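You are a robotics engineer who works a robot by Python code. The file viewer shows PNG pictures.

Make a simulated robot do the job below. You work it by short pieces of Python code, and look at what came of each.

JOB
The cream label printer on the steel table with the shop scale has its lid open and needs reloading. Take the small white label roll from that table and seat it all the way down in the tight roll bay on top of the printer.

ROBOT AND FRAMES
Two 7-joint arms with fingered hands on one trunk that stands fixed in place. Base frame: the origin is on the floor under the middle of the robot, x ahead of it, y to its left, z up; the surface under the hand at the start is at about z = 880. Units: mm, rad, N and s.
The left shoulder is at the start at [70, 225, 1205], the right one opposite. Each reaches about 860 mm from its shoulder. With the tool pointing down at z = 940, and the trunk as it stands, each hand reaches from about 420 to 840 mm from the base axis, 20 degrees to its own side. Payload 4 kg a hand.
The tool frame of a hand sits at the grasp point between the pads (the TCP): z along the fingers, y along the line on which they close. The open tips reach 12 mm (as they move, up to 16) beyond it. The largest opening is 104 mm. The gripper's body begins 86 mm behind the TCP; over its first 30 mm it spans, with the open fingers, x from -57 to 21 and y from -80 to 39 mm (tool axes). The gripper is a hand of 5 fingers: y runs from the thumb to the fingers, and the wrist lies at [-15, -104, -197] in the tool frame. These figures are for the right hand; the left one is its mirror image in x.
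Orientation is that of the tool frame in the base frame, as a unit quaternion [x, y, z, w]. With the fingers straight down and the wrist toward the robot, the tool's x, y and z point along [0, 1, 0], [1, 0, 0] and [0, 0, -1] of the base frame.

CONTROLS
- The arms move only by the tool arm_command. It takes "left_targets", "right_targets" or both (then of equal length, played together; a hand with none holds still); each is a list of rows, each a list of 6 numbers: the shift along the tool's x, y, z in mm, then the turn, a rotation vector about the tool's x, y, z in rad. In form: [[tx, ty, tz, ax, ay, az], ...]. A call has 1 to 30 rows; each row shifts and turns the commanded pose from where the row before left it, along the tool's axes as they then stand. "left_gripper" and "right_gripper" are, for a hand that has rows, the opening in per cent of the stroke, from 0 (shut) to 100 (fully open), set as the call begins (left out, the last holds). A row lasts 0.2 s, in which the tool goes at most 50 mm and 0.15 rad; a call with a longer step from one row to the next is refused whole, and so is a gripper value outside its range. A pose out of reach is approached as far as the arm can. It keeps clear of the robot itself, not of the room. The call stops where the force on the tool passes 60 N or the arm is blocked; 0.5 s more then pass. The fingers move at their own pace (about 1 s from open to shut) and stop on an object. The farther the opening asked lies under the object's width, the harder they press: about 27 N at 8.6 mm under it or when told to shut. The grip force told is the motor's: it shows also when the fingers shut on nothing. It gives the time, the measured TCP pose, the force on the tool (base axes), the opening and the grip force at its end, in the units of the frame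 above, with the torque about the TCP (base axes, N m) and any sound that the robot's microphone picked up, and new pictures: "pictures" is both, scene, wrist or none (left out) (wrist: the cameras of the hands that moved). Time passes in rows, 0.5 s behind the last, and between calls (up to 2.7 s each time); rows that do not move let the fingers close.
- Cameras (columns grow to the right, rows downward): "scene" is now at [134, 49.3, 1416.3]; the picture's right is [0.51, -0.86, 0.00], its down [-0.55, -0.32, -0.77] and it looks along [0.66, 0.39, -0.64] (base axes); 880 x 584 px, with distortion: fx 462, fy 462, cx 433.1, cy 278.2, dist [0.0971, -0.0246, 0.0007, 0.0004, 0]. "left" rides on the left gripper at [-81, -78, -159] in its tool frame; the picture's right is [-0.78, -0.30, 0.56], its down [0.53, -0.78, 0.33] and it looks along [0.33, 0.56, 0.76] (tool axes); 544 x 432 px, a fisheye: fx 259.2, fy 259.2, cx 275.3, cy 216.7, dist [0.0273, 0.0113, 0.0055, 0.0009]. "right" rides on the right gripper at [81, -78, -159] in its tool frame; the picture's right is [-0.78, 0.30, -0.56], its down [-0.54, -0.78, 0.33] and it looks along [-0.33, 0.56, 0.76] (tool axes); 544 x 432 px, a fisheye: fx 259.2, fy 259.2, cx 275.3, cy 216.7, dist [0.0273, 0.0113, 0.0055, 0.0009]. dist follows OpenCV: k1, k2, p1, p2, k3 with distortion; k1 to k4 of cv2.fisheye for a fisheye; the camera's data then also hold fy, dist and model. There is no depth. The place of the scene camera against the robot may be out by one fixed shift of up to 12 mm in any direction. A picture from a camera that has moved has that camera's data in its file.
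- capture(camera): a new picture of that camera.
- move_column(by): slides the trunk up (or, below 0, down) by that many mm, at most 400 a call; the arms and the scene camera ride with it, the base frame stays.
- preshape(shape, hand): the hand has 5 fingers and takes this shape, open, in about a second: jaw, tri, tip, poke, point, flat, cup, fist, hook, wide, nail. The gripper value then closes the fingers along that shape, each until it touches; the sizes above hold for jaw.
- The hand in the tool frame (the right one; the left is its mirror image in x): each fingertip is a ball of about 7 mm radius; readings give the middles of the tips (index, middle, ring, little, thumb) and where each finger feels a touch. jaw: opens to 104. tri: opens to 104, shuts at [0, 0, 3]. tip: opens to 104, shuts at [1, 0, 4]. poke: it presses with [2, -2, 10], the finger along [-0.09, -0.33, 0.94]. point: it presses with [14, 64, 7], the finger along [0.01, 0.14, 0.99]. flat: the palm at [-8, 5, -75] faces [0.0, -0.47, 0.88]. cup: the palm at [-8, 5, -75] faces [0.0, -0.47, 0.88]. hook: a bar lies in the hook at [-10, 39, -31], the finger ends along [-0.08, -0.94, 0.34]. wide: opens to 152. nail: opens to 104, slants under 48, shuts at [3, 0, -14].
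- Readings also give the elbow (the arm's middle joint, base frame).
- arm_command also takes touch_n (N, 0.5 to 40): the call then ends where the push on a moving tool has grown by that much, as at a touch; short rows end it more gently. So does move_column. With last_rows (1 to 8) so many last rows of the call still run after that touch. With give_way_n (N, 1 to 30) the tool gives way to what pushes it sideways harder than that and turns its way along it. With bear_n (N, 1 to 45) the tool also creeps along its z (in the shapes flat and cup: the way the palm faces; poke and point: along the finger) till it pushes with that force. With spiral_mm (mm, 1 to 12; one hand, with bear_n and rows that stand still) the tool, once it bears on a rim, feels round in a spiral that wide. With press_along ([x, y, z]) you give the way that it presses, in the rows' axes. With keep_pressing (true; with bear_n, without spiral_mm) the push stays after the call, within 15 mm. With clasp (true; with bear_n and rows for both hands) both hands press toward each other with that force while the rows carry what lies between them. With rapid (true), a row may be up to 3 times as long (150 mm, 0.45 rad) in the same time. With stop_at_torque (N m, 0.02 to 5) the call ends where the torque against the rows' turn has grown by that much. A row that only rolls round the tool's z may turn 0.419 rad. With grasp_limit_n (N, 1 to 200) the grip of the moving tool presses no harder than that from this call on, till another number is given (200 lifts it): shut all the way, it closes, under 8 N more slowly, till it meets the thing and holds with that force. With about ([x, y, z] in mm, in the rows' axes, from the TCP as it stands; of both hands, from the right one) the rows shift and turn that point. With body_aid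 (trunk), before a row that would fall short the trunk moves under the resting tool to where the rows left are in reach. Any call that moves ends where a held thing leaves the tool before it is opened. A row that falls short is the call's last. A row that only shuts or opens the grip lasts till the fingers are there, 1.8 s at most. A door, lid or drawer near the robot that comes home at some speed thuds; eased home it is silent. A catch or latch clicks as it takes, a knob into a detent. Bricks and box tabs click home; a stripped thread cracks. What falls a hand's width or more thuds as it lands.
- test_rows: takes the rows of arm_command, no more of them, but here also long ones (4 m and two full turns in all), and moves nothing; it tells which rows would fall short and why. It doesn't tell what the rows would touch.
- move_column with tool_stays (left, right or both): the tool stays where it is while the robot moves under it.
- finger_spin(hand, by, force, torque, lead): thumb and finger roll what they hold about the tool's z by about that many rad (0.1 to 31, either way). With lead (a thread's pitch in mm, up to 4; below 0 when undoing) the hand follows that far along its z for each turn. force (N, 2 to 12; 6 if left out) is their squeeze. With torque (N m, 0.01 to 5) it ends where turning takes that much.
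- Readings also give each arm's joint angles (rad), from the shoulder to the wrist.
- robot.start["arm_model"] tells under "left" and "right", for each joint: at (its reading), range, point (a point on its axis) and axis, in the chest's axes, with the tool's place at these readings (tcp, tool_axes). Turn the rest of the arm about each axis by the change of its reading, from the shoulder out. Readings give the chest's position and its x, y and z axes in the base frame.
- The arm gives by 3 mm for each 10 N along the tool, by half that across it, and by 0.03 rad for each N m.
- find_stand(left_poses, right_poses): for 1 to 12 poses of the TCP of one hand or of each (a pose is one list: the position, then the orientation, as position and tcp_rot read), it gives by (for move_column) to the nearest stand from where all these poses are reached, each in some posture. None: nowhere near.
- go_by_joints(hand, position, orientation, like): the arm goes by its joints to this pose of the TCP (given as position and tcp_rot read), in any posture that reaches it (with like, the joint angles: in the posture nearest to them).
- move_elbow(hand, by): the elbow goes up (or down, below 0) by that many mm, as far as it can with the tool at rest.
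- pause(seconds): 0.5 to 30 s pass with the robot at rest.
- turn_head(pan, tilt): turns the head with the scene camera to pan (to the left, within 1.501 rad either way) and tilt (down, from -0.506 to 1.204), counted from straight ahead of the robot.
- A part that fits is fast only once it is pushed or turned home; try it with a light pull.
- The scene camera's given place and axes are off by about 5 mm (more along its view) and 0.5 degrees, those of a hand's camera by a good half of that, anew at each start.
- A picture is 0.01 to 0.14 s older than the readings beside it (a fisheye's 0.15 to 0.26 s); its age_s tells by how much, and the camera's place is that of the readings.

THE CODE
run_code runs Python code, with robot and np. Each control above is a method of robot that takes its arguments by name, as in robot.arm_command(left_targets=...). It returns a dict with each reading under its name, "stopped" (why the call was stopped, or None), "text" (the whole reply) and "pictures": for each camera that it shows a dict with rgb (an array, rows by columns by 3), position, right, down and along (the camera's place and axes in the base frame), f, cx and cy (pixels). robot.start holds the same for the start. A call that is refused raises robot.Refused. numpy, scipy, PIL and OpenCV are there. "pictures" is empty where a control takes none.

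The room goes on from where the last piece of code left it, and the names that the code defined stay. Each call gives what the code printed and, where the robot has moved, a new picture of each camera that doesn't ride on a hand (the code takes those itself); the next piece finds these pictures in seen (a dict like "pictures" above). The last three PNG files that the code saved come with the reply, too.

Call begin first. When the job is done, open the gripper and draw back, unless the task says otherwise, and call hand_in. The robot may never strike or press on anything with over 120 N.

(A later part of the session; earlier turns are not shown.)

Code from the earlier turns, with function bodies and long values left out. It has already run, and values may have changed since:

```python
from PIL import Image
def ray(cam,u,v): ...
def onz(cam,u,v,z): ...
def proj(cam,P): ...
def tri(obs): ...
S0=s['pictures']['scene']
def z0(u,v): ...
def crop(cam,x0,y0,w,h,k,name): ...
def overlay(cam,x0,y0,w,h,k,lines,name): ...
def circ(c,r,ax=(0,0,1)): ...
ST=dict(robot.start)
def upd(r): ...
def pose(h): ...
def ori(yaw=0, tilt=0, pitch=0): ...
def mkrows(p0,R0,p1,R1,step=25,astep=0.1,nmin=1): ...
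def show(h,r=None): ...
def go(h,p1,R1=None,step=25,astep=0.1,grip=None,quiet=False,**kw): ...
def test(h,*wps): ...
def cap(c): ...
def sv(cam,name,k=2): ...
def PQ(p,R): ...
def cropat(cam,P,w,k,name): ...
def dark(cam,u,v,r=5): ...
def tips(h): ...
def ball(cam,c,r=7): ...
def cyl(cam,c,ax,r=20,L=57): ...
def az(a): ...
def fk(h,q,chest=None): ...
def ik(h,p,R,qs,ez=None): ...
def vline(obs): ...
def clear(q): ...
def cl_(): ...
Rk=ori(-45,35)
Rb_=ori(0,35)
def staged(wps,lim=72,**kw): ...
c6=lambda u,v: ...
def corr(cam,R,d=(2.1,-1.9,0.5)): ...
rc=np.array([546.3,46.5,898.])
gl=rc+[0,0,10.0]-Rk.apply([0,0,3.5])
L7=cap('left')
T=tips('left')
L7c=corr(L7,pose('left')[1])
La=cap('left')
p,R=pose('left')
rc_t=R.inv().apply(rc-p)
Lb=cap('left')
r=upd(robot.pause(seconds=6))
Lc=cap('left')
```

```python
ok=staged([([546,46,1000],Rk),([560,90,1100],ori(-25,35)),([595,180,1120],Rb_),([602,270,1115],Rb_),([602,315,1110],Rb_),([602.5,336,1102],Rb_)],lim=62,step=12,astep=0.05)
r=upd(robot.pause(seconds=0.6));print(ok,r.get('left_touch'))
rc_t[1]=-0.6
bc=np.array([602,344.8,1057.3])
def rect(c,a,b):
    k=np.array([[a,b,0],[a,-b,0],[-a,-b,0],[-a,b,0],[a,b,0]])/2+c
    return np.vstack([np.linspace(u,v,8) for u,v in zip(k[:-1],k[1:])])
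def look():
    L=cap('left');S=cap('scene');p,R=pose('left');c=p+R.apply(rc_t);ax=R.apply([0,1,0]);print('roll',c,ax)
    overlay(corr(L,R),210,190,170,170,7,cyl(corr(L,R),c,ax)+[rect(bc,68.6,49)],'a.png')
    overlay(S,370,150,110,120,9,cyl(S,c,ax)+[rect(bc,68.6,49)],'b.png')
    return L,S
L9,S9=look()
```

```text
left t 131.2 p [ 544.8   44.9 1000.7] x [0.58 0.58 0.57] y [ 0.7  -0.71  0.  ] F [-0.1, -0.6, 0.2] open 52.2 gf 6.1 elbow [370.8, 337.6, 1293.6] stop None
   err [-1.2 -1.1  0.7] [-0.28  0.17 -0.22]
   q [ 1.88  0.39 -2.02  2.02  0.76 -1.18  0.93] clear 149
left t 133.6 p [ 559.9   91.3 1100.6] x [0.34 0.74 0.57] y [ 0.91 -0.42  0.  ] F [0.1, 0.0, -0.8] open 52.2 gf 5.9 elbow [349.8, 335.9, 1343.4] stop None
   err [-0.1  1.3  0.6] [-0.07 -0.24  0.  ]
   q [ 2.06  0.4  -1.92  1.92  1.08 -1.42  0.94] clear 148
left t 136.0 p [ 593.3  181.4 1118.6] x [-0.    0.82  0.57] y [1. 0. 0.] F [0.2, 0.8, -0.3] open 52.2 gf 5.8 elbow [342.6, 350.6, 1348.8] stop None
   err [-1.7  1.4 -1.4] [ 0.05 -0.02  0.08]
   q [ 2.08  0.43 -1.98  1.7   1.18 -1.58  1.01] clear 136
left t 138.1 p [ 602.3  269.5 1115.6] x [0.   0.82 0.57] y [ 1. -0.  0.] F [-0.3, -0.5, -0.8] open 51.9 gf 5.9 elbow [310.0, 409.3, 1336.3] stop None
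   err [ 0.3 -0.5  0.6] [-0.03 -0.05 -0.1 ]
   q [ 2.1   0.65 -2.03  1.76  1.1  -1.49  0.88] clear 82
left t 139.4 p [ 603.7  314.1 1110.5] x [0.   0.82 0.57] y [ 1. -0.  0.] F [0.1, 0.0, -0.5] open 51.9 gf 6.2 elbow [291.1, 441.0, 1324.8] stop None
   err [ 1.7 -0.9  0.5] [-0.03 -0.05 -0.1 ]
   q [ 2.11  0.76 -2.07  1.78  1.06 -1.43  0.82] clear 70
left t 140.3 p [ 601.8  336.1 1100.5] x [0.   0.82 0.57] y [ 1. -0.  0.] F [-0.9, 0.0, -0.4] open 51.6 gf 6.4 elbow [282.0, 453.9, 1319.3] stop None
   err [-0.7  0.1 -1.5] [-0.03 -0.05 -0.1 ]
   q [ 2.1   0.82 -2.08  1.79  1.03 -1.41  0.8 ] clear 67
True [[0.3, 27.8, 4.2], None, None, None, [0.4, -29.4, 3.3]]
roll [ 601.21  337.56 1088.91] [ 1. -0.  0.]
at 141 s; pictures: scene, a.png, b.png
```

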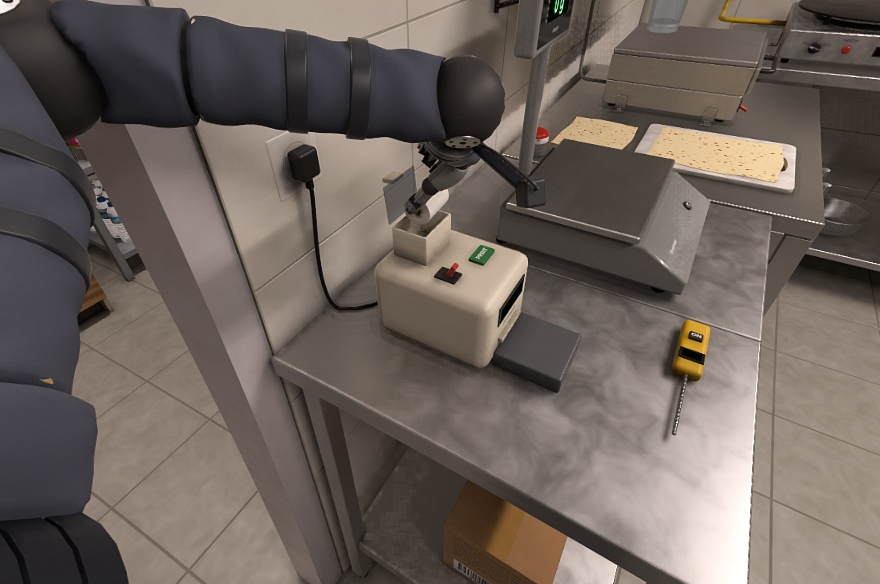

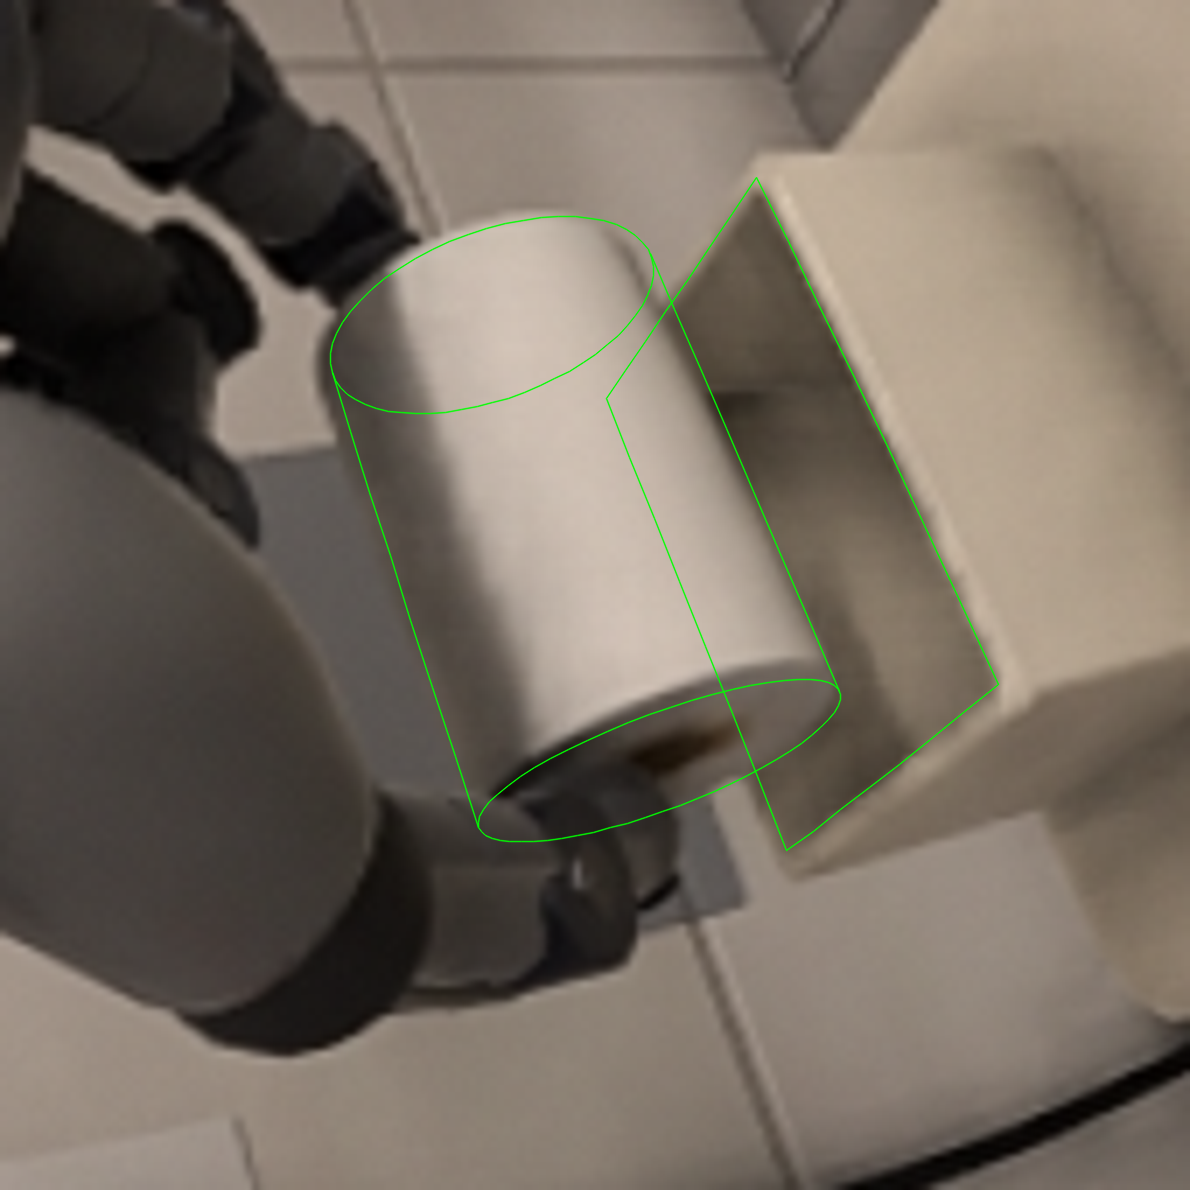

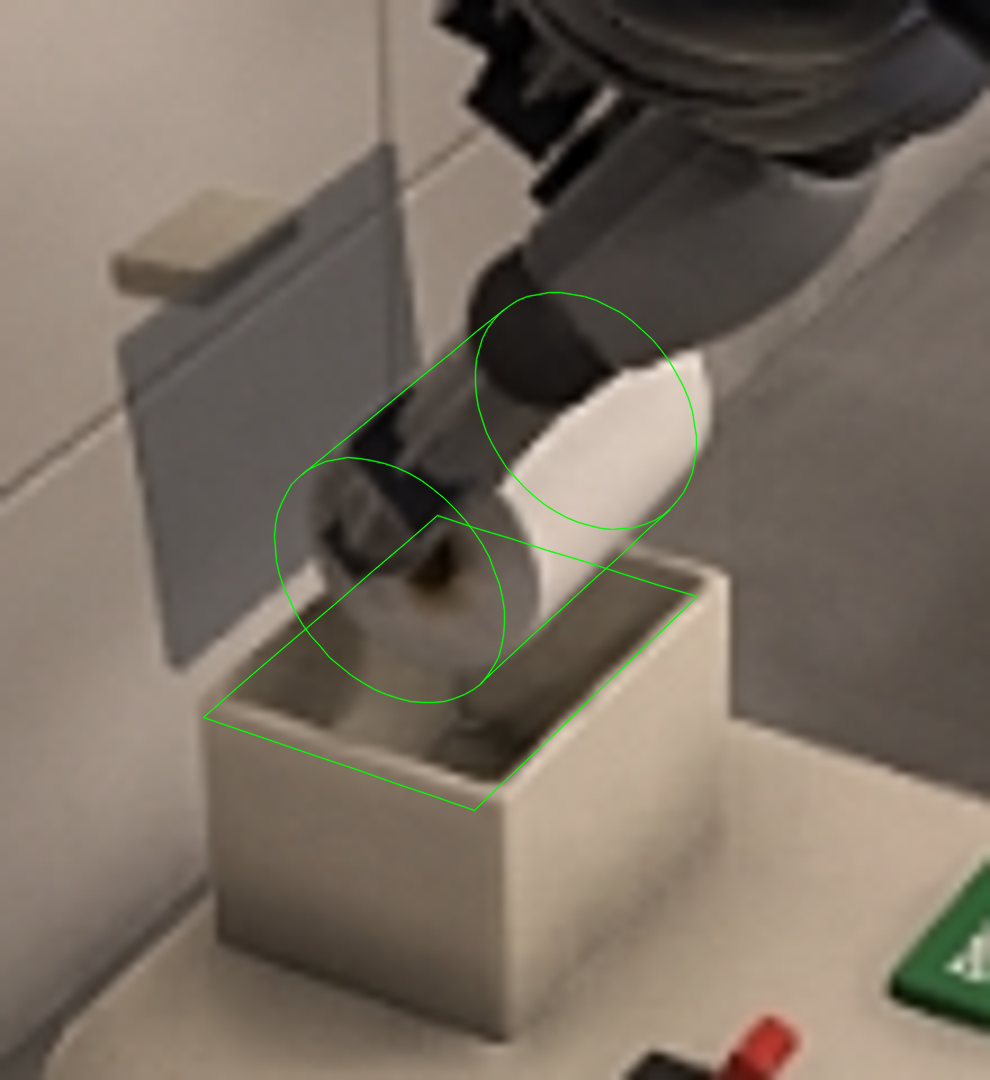

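```python
ok=staged([([601.5,342.5,1093],Rb_)],lim=58,step=2,touch_n=2)
upd(robot.pause(seconds=0.5));print(ST['left_position'])
if ok: ok=staged([([601.5,343,1083],Rb_)],lim=58,step=1.2,touch_n=2)
r=upd(robot.pause(seconds=0.6));print(ok,r['left_position'],r.get('left_touch'),r['left_mean force'])
L9,S9=look()
```

```text
left t 142.6 p [ 602.4  344.1 1094.2] x [-0.    0.82  0.57] y [ 1.    0.01 -0.  ] F [-0.6, -0.6, -0.4] open 51.6 gf 6.0 elbow [280.2, 456.6, 1314.0] stop None
   err [0.9 1.6 1.2] [-0.1   0.24  0.33]
   q [ 2.09  0.83 -2.08  1.79  1.01 -1.4   0.8 ] clear 65
[602.3, 344.1, 1094.4]
left t 145.5 p [ 599.4  341.9 1081.1] x [-0.    0.82  0.57] y [ 1.    0.01 -0.  ] F [0.1, 0.1, -0.1] open 51.6 gf 5.7 elbow [281.3, 461.2, 1307.1] stop None
   err [-2.1 -1.1 -1.9] [-0.1   0.24  0.33]
   q [ 2.06  0.83 -2.09  1.8   0.99 -1.39  0.82] clear 64
True [599.3, 342.0, 1081.2] [[0.2, 27.3, 4.4], None, None, None, [1.1, -29.5, 2.2]] [-0.38, 0.03, -0.8]
roll [ 598.64  343.44 1069.31] [ 1.    0.01 -0.  ]
at 146 s; pictures: scene, a.png, b.png
```

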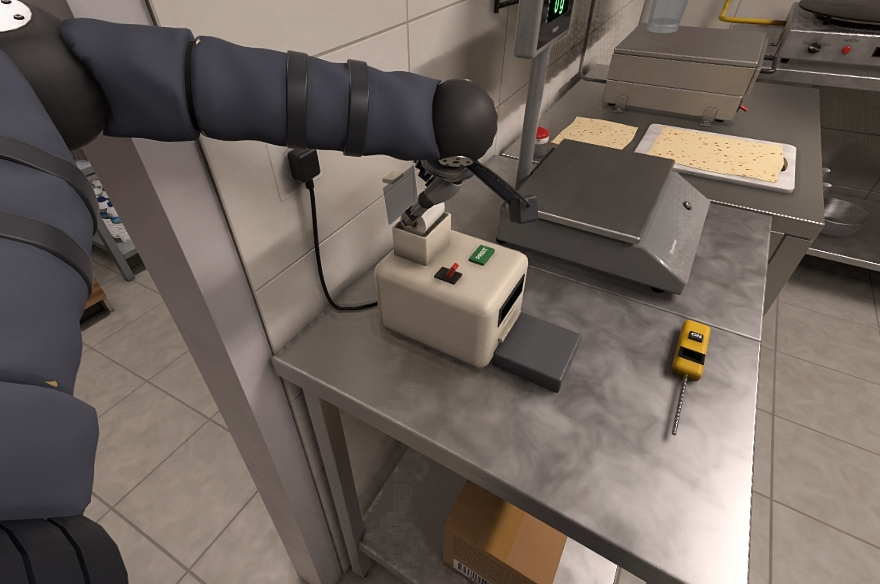

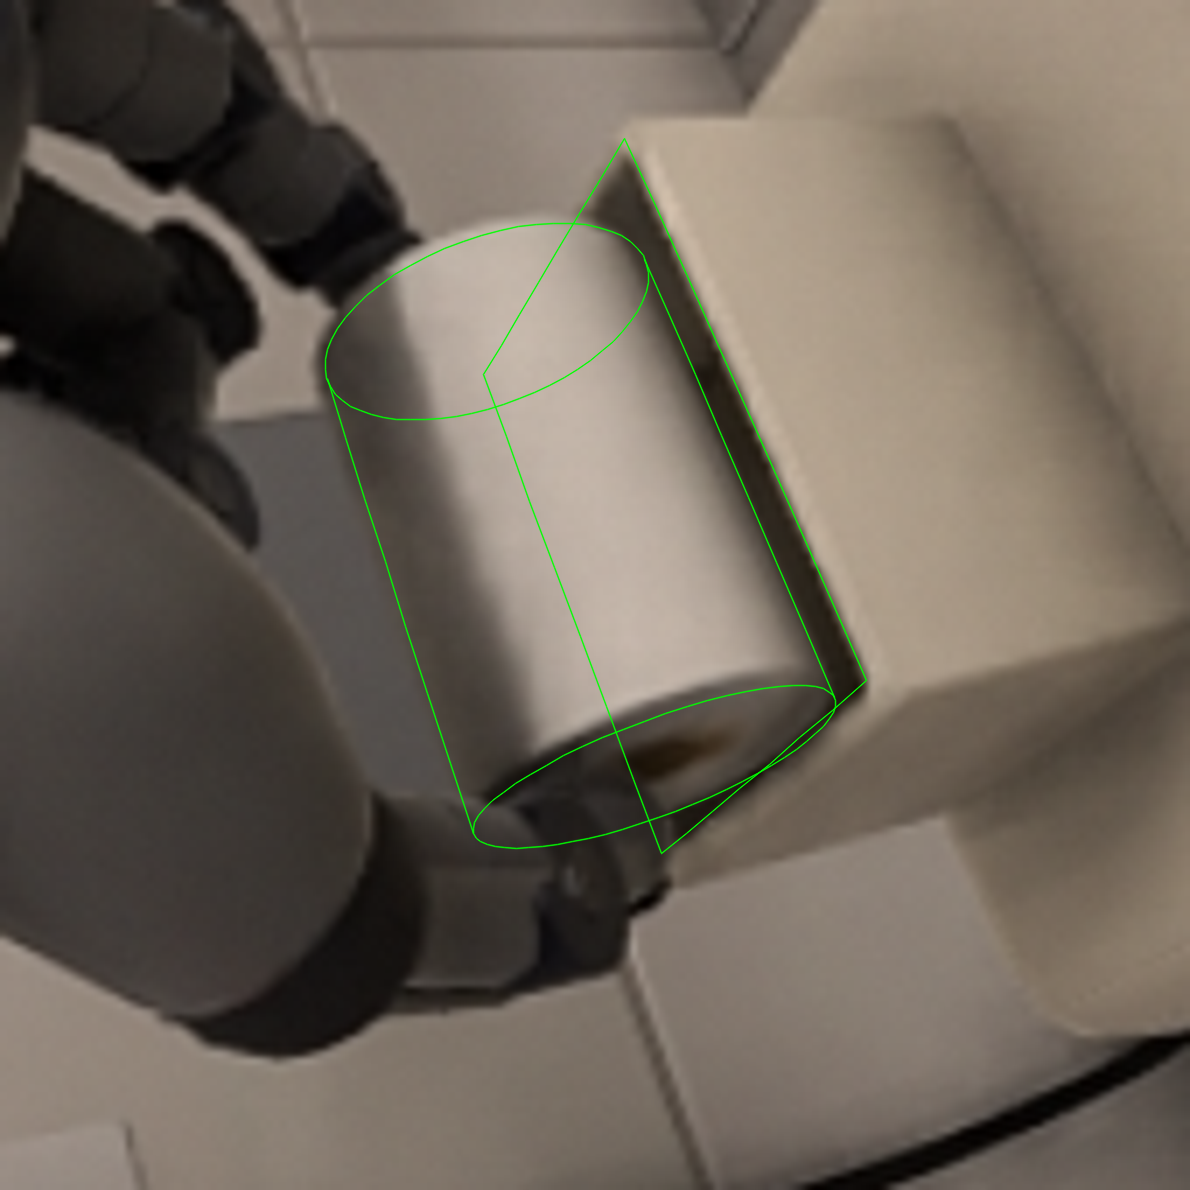

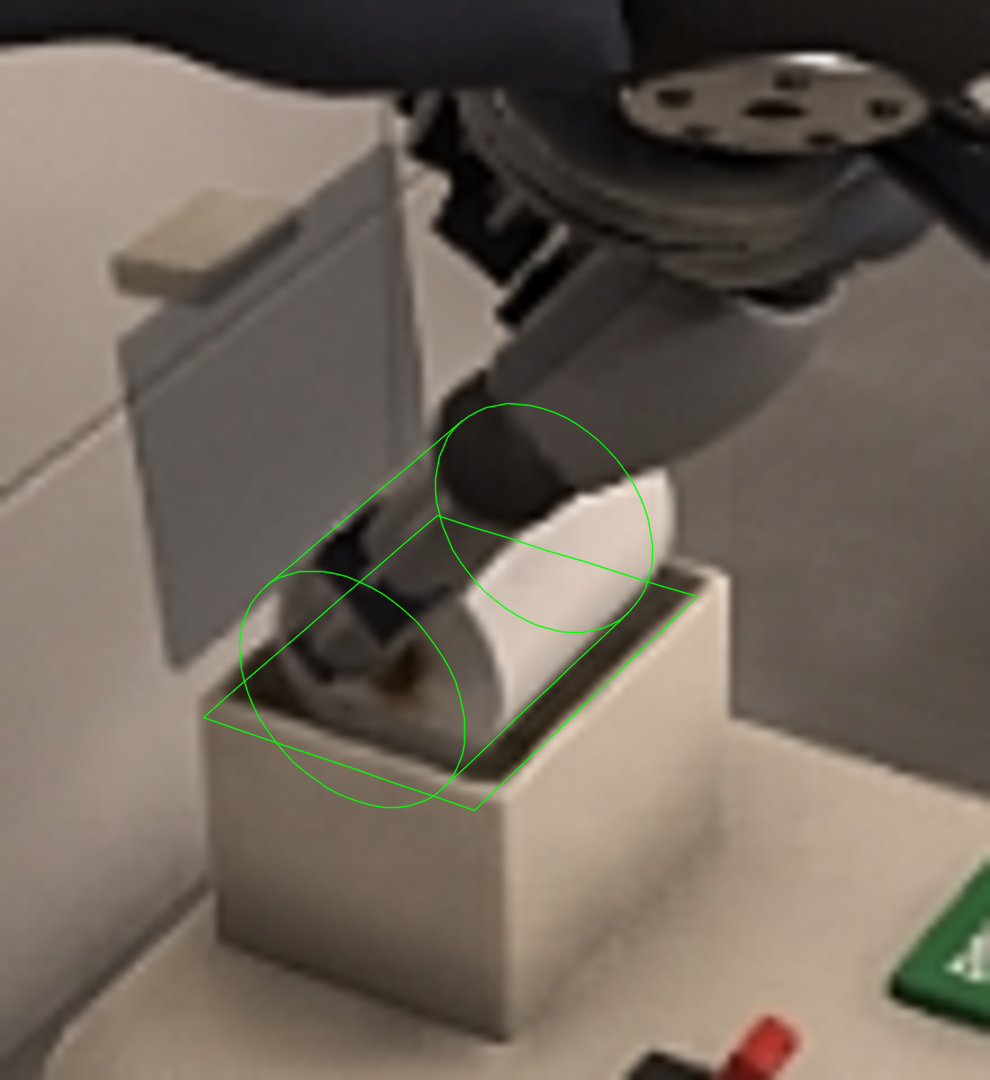

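```python
ok=staged([([600.7,343.2,1069.5],Rb_)],lim=55,step=1.2,touch_n=2)
r=upd(robot.pause(seconds=0.6));print(ok,r['left_position'],r.get('left_touch'),r['left_mean force'])
L9,S9=look()
```

```text
left t 148.4 p [ 601.4  342.4 1070.3] x [0.   0.82 0.57] y [ 1. -0.  0.] F [0.0, -0.4, -0.9] open 51.6 gf 6.1 elbow [280.6, 457.2, 1304.6] stop None
   err [ 0.7 -0.8  0.8] [-0.03 -0.05 -0.1 ]
   q [ 2.07  0.83 -2.12  1.8   0.98 -1.36  0.84] clear 64
True [599.8, 342.7, 1069.8] [[-0.3, 28.3, 3.5], None, None, None, [0.6, -29.1, 2.6]] [0.07, -0.32, -0.43]
roll [ 599.21  344.16 1057.91] [ 1. -0.  0.]
at 149 s; pictures: scene, a.png, b.png
```

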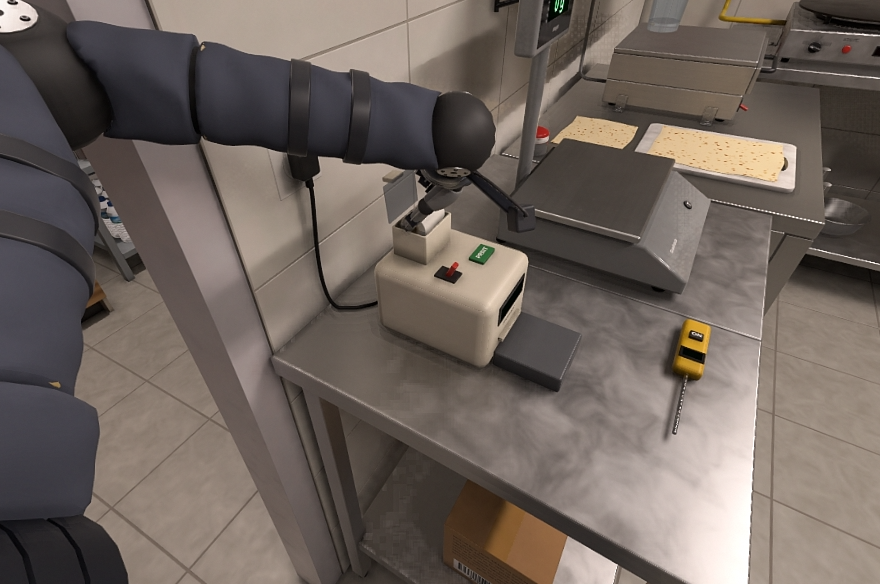

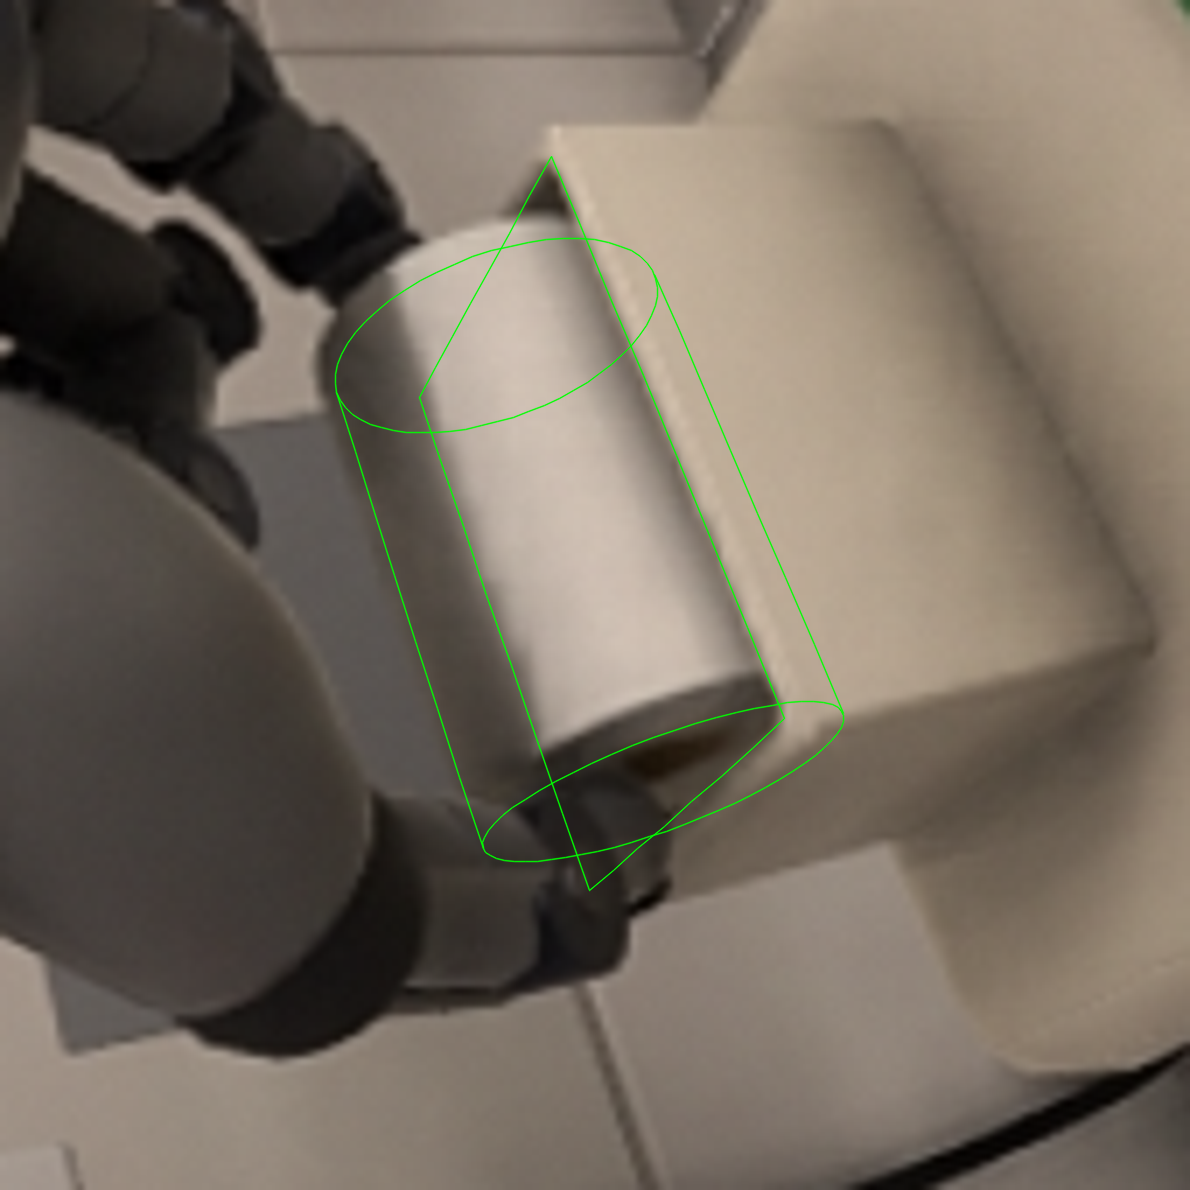

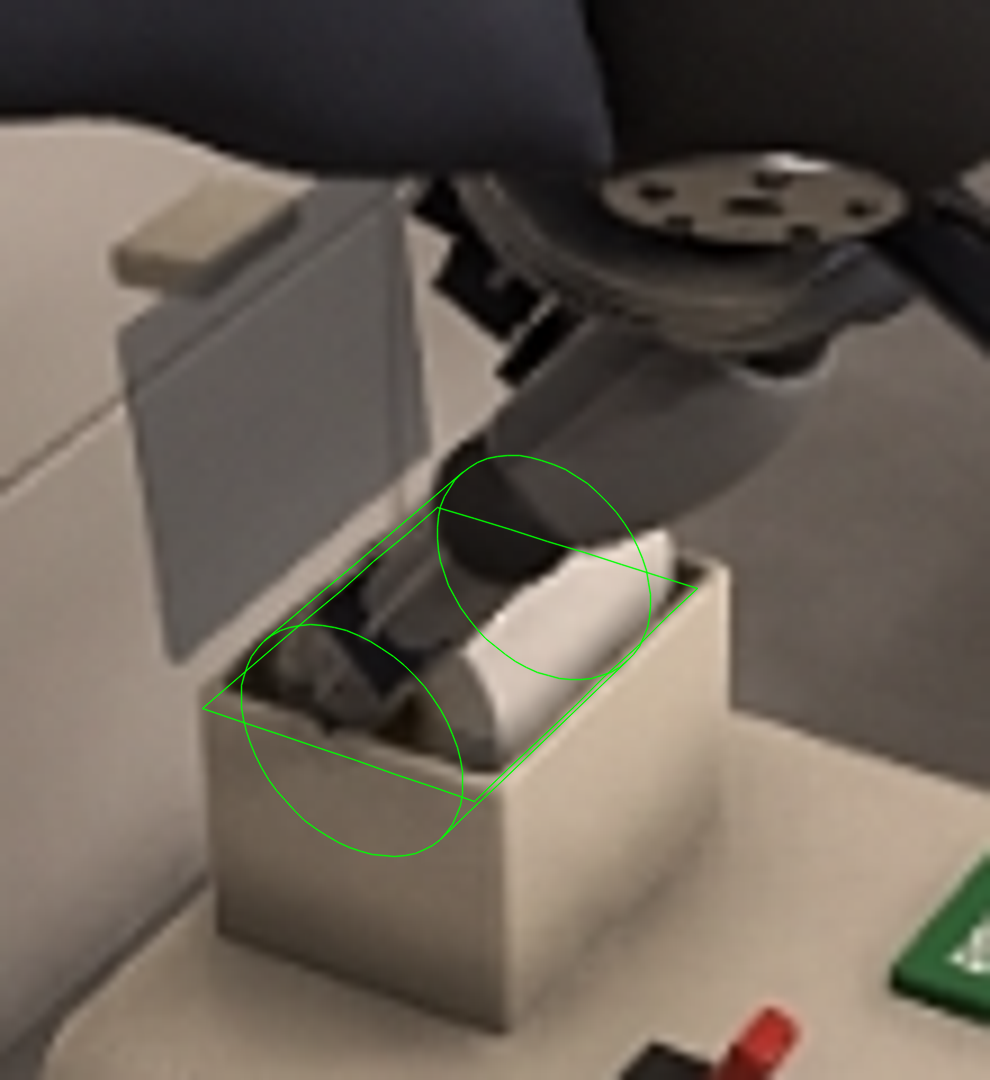

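```python
p,R=pose('left')
r=upd(robot.arm_command(left_targets=mkrows(p,R,p+[0.5,0.3,-2],R,step=0.7),touch_n=2));show('left')
r=upd(robot.arm_command(left_targets=[[0]*6]*5,left_gripper=66));print(r['text'])
La=cap('left')
ok=staged([([601,336,1110],Rb_),([605,325,1150],ori(0,25))],lim=55,step=8)
upd(robot.pause(seconds=0.6))
L10=cap('left');S10=cap('scene')
crop(La,210,190,170,170,6,'a.png');cropat(L10,bc,140,8,'b.png');crop(S10,370,150,110,120,9,'c.png')
```

```text
left t 150.4 p [ 599.6  342.7 1069.1] x [-0.    0.82  0.58] y [ 1. -0.  0.] F [0.4, 1.7, 1.2] open 51.6 gf 6.3 elbow [282.1, 458.2, 1307.0] stop stopped in row 3 (left hand): the force on the tool changed by as much as was asked; the commanded pose now lies on the row's line, as far along as the tool got
t: 152.2
left_position: [601.9, 344.1, 1068.8]
left_tcp_rot: [0.674, 0.675, 0.213, -0.213]
left_ft_force: [0.7, 0.5, 0.9]
left_mean force: [-0.12, 0.07, 0.36]
left_ft_torque: [0.01, -0.01, 0.0]
left_opening: 71.7
left_grip_force: 0.0
left_shape: tip
left_fingertips: [[0.6, 41.7, 3.4], [8.9, -3.8, -47.1], [25.0, -7.0, -55.4], [36.2, -8.4, -62.2], [0.4, -41.7, 2.5]]
left_joint angles: [2.063, 0.831, -2.122, 1.806, 0.972, -1.365, 0.846]
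left_elbow: [282.1, 458.2, 1307.0]
right_position: [520.7, -221.8, 1119.6]
right_tcp_rot: [0.57, 0.817, 0.048, -0.07]
right_ft_force: [0.0, 0.3, 0.6]
right_mean force: [-0.14, -0.02, 0.1]
right_ft_torque: [-0.02, -0.04, -0.01]
right_opening: 58.9
right_grip_force: 0.0
right_shape: tri
right_fingertips: [[9.0, 36.9, 4.3], [-8.8, 37.3, 3.6], [-24.4, -7.2, -55.0], [-36.3, -8.2, -62.7], [0.3, -36.9, 3.5]]
right_joint angles: [1.686, 1.126, -1.365, 1.95, -1.588, 1.199, -2.573]
right_elbow: [226.5, -515.1, 1226.6]
left joints allow a turn about the tool's z of: [2.443, -2.094]
trunk travel left (down, up): [-700.0, 240.0]
chest position: [0.1, 0.7, 1204.7]
chest axes: [[1.0, 0.0, -0.0002], [0.0, 1.0, 0.0], [0.0002, 0.0, 1.0]]
head pan, tilt: [0.531, 0.696]
left t 153.7 p [ 600.   336.1 1109.7] x [0.   0.82 0.57] y [ 1. -0. -0.] F [-0.2, 0.0, -0.5] open 71.7 gf 0.1 elbow [282.7, 451.9, 1318.1] stop None
   err [-1.   0.1 -0.3] [ 0.05  0.02 -0.08]
   q [ 2.12  0.81 -2.07  1.78  1.04 -1.42  0.78] clear 69
left t 155.3 p [ 604.8  325.9 1151.1] x [0.   0.91 0.42] y [ 1.   -0.    0.01] F [-0.3, -1.0, -0.1] open 71.7 gf 0.0 elbow [266.2, 459.7, 1330.4] stop None
   err [-0.2  0.9  1.1] [ 0.   -0.28 -0.23]
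   q [ 2.17  0.85 -1.99  1.71  1.21 -1.37  0.71] clear 71
b.png 276 203
at 156 s; pictures: scene, a.png, b.png, c.png
```

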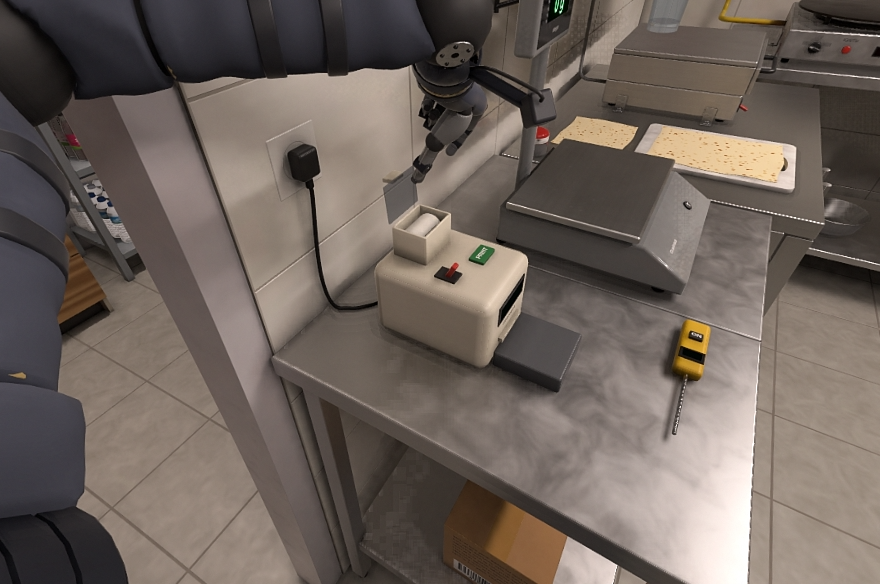

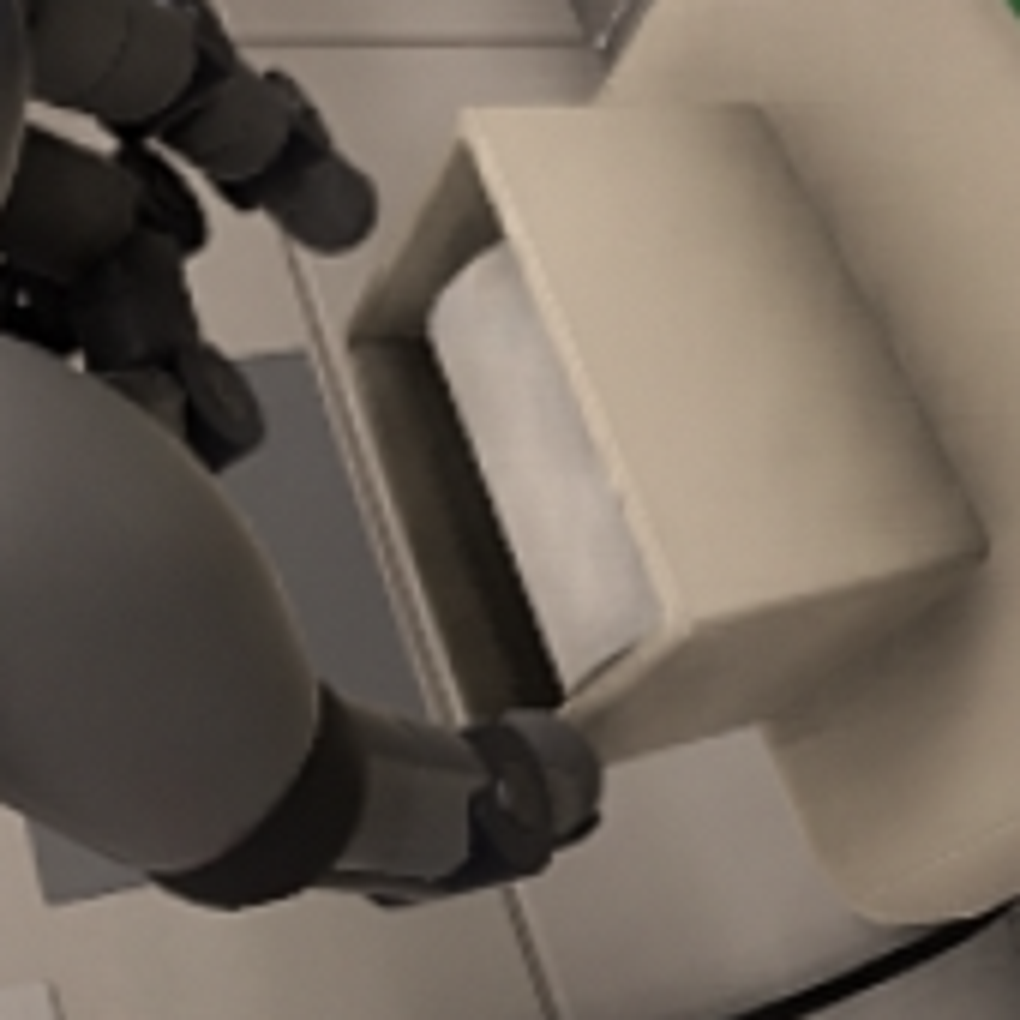

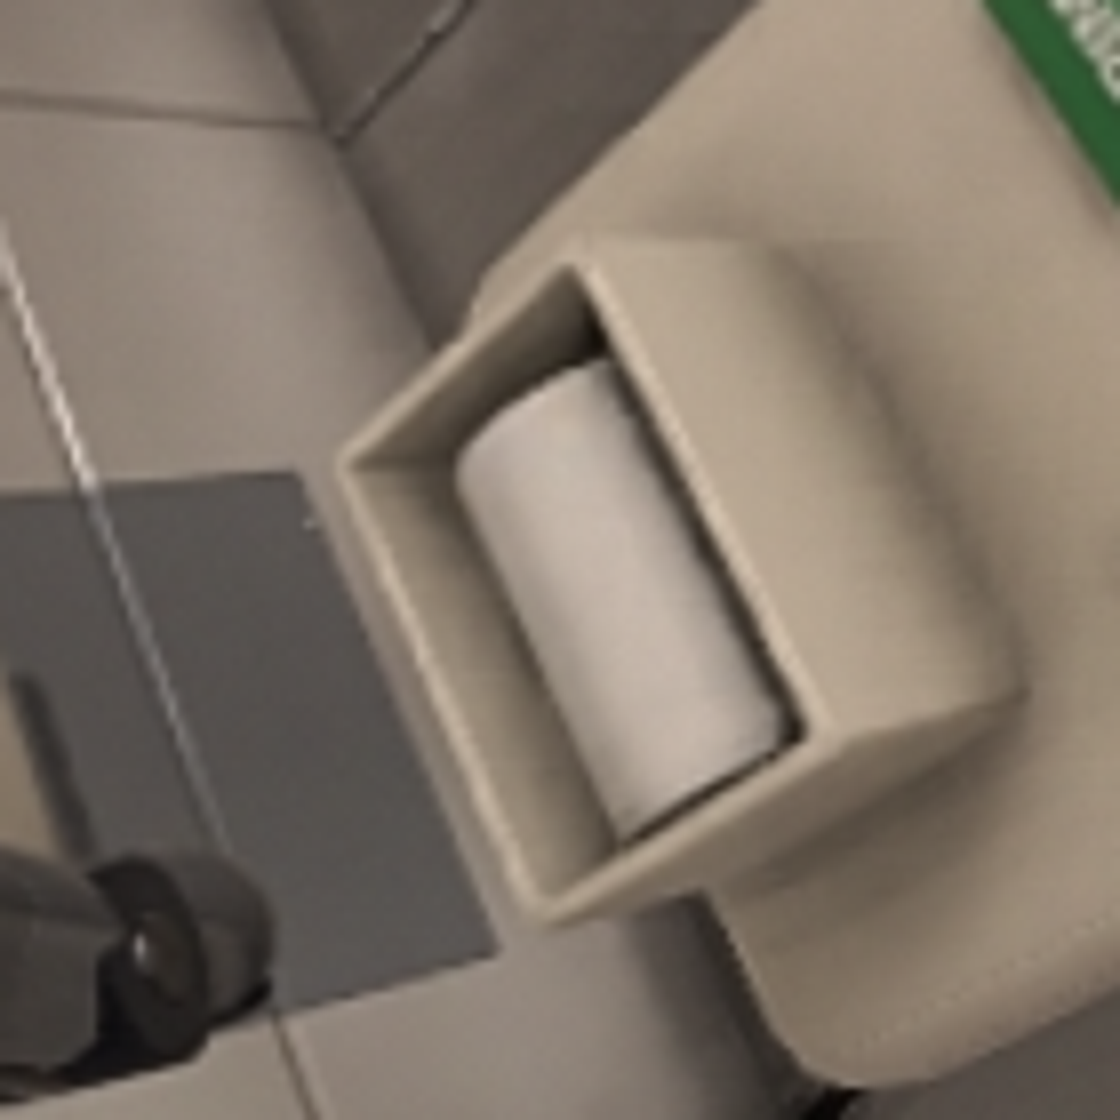

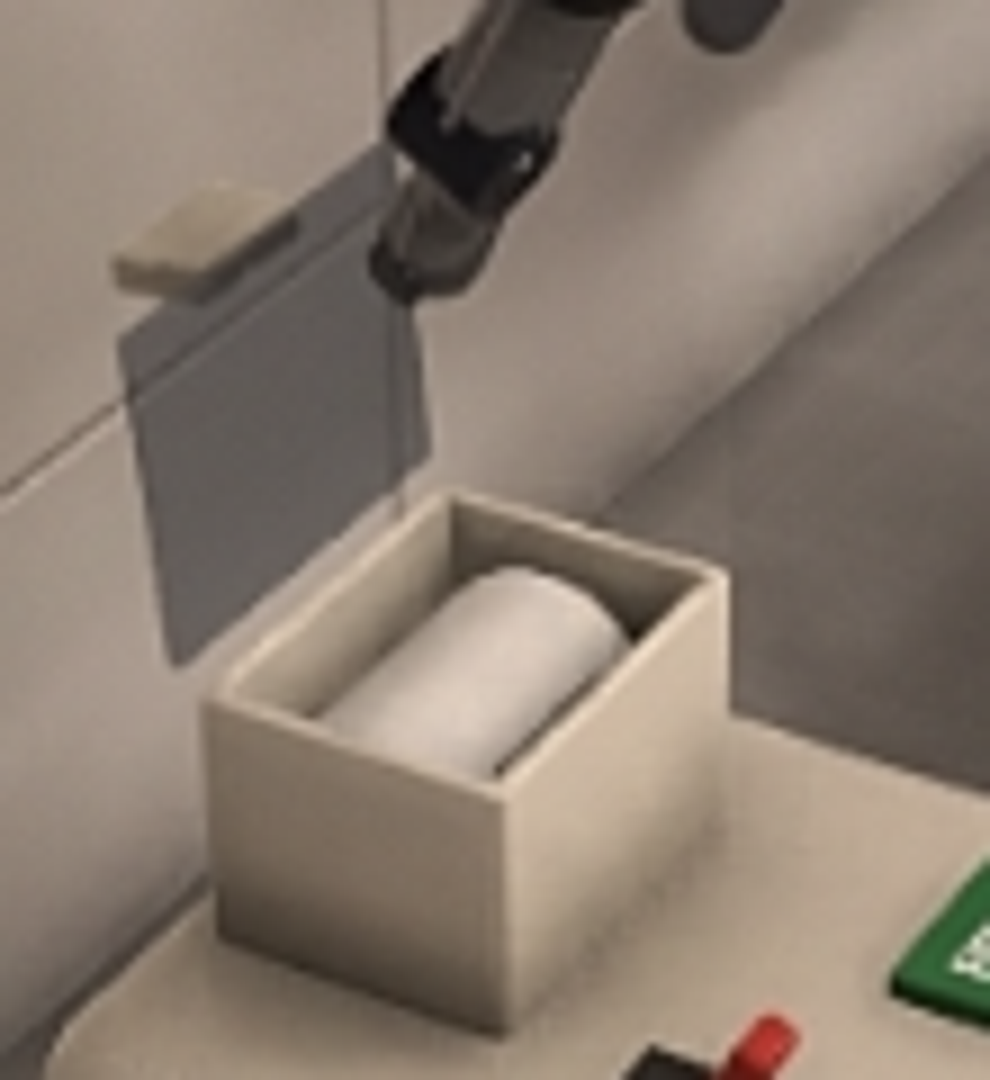

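```python
L10c=corr(L10,pose('left')[1])
overlay(L10c,276,203,140,140,8,cyl(L10c,[601,344.8,1034],[1,0,0])+[rect(bc,68.6,49)],'a.png')
r=upd(robot.arm_command(left_targets=[[0]*6]*5,left_gripper=4));print(r['left_opening'],r['left_fingertips'])
ok=staged([([602,338,1100],Rb_),([602,342.5,1073],Rb_)],lim=55,step=7)
upd(robot.pause(seconds=0.5))
p,R=pose('left')
r=upd(robot.arm_command(left_targets=mkrows(p,R,p+[0,0,-18],R,step=0.8),touch_n=5));show('left')
r=upd(robot.pause(seconds=0.6));p,R=pose('left');print(p,r['left_mean force'],[None if t is None else p+R.apply(t) for t in r.get('left_touch',[])])
crop(cap('left'),210,190,170,170,6,'b.png')
ok=staged([([602,341,1085],Rb_)],lim=55,step=4)
```

```text
4.3 [[-2.0, 9.7, 4.8], [8.9, -3.8, -47.1], [25.0, -7.0, -55.4], [36.0, -7.5, -60.3], [0.1, -10.4, 3.2]]
left t 160.3 p [ 602.7  336.5 1099.8] x [-0.01  0.82  0.57] y [1. 0. 0.] F [0.3, -0.4, -0.2] open 4.3 gf 0.1 elbow [280.0, 453.3, 1319.9] stop None
   err [ 0.7 -1.5 -0.2] [-0.1  -0.23  0.18]
   q [ 2.11  0.81 -2.09  1.79  1.03 -1.4   0.81] clear 70
left t 161.4 p [ 600.6  342.1 1072.5] x [0.01 0.82 0.58] y [ 1.   -0.01 -0.  ] F [0.4, 1.4, 0.3] open 4.3 gf 0.1 elbow [283.4, 458.3, 1308.6] stop None
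   err [-1.4 -0.4 -0.5] [ 0.25  0.12 -0.39]
   q [ 2.07  0.83 -2.11  1.81  0.98 -1.37  0.83] clear 65
left t 165.2 p [ 602.1  340.3 1066.7] x [0.01 0.82 0.58] y [ 1.   -0.01 -0.  ] F [-0.2, 0.4, 0.6] open 5.0 gf 0.0 elbow [283.3, 457.9, 1304.3] stop stopped in row 14 (left hand): the force on the tool changed by as much as was asked; the commanded pose now lies on the row's line, as far along as the tool got
[ 602.3  340.3 1066.8] [0.05, -0.64, 0.75] [array([ 612.82,  344.12, 1054.85]), None, None, None, None]
left t 167.4 p [ 600.6  341.4 1084. ] x [0.   0.82 0.57] y [ 1.    0.   -0.01] F [-0.2, -0.4, 0.5] open 3.8 gf 0.1 elbow [282.3, 455.2, 1308.7] stop None
   err [-1.4  0.4 -1. ] [-0.1   0.44  0.22]
   q [ 2.08  0.83 -2.09  1.79  1.   -1.4   0.81] clear 66
at 167 s; pictures: scene, a.png, b.png
```

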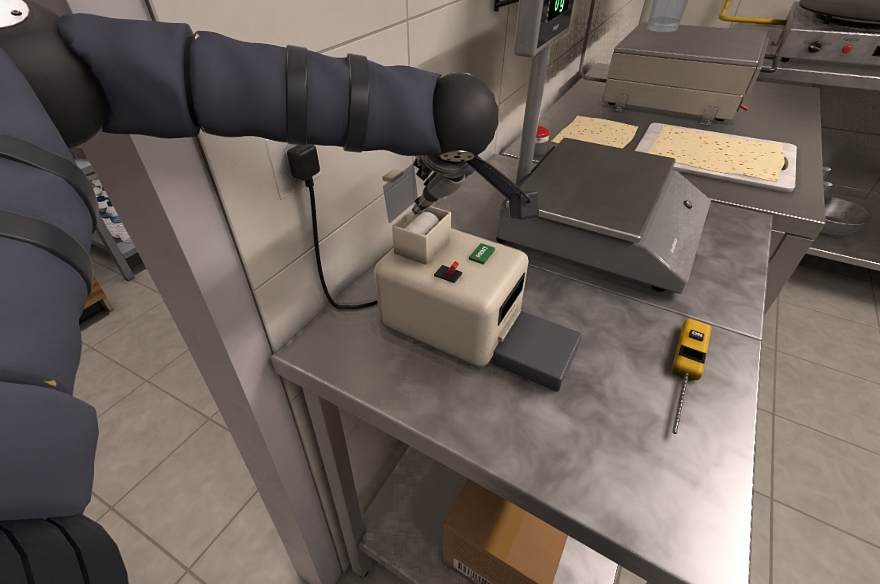

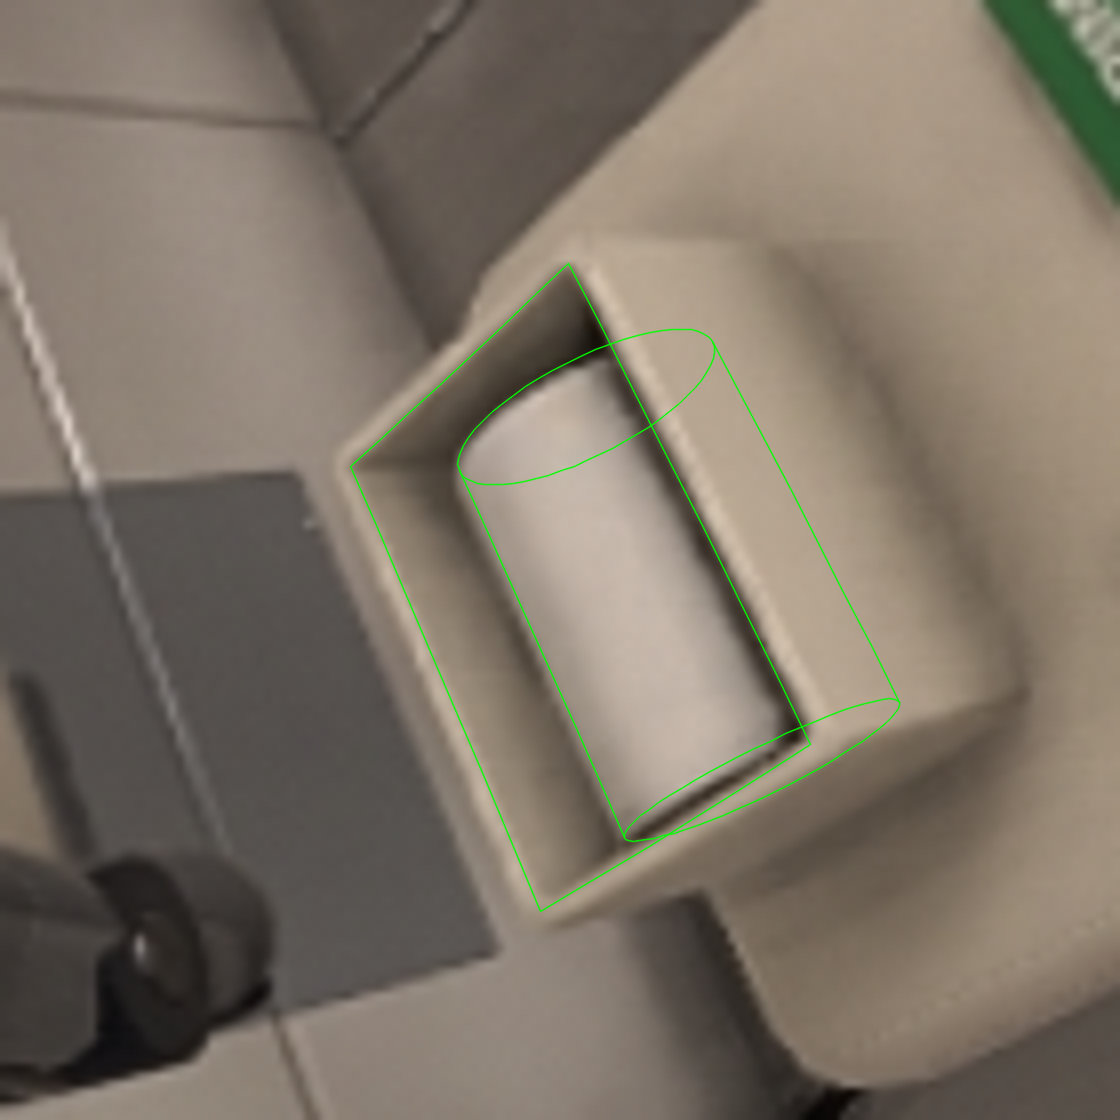

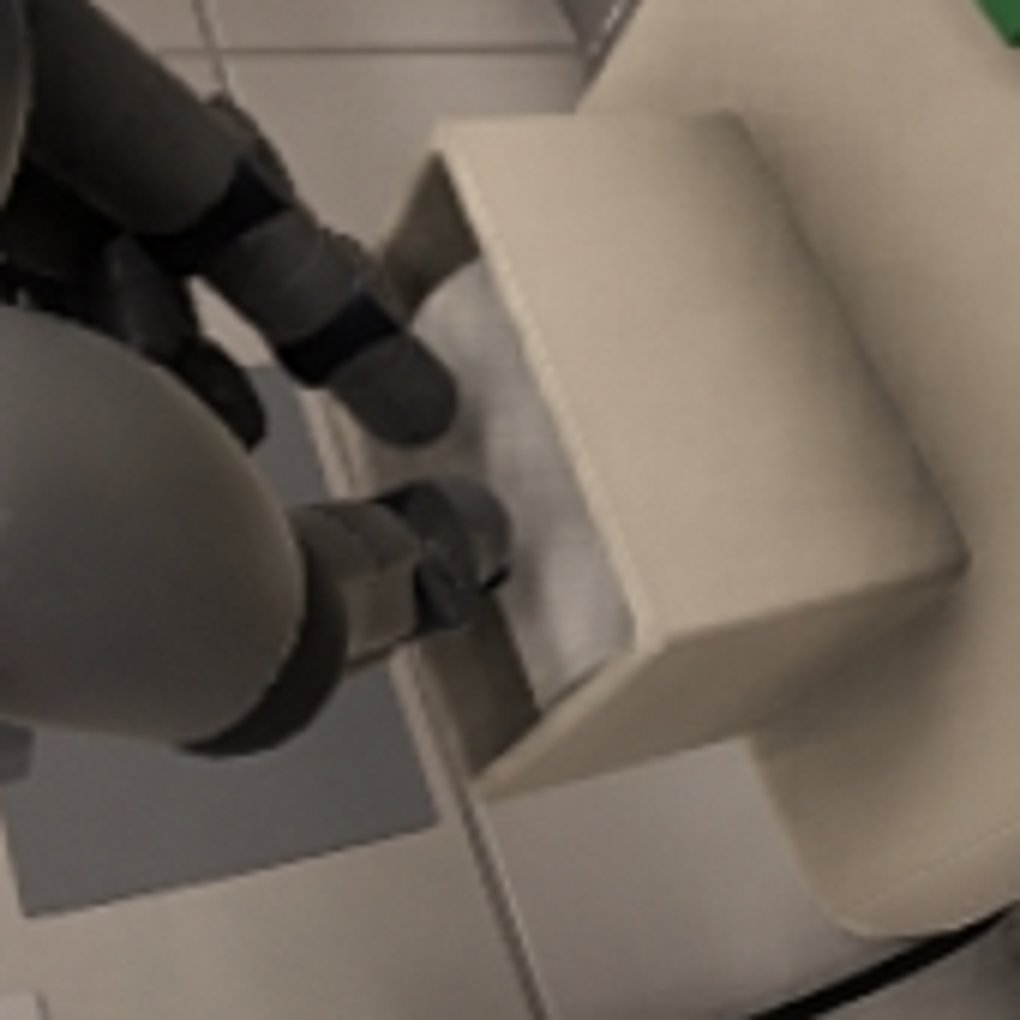

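```python
ok=staged([([601,322,1145],Rb_)],lim=55,step=12)
ok=staged([([595,220,1170],ori(0,30)),([540,130,1230],ori(-15,20))],lim=55,step=20,grip=100)
upd(robot.arm_command(right_targets=[[0]*6]*3,right_gripper=100))
upd(robot.pause(seconds=2))
Sf=cap('scene');Lf=cap('left');sv(Lf,'b.png')
Image.fromarray(np.hstack([S0['rgb'][140:450,350:730],Sf['rgb'][140:450,350:730]])).resize((1900,775),Image.BICUBIC).save('a.png')
```

```text
left t 169.1 p [ 599.4  322.4 1144.3] x [-0.    0.82  0.58] y [ 1.  0. -0.] F [-0.1, -0.3, 0.2] open 3.8 gf 0.1 elbow [282.5, 442.6, 1334.2] stop None
   err [-1.6  0.4 -0.7] [0.15 0.03 0.18]
   q [ 2.17  0.78 -2.03  1.75  1.11 -1.47  0.74] clear 77
left t 170.9 p [ 595.7  220.9 1170.6] x [0.   0.87 0.5 ] y [ 1. -0.  0.] F [0.5, -0.1, 0.0] open 99.0 gf 0.1 elbow [309.7, 388.2, 1355.9] stop None
   err [0.7 0.9 0.6] [-0.08 -0.19 -0.22]
   q [ 2.16  0.58 -1.92  1.7   1.24 -1.55  0.87] clear 101
left t 172.7 p [ 539.2  129.9 1230.2] x [0.25 0.91 0.34] y [ 0.96 -0.26 -0.  ] F [0.1, 0.5, 0.1] open 99.0 gf 0.0 elbow [298.2, 385.7, 1381.4] stop None
   err [-0.8 -0.1  0.2] [ 0.22  0.01 -0.18]
   q [ 2.24  0.57 -1.73  1.79  1.46 -1.5   0.81] clear 109
at 180 s; pictures: scene, b.png, a.png
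```

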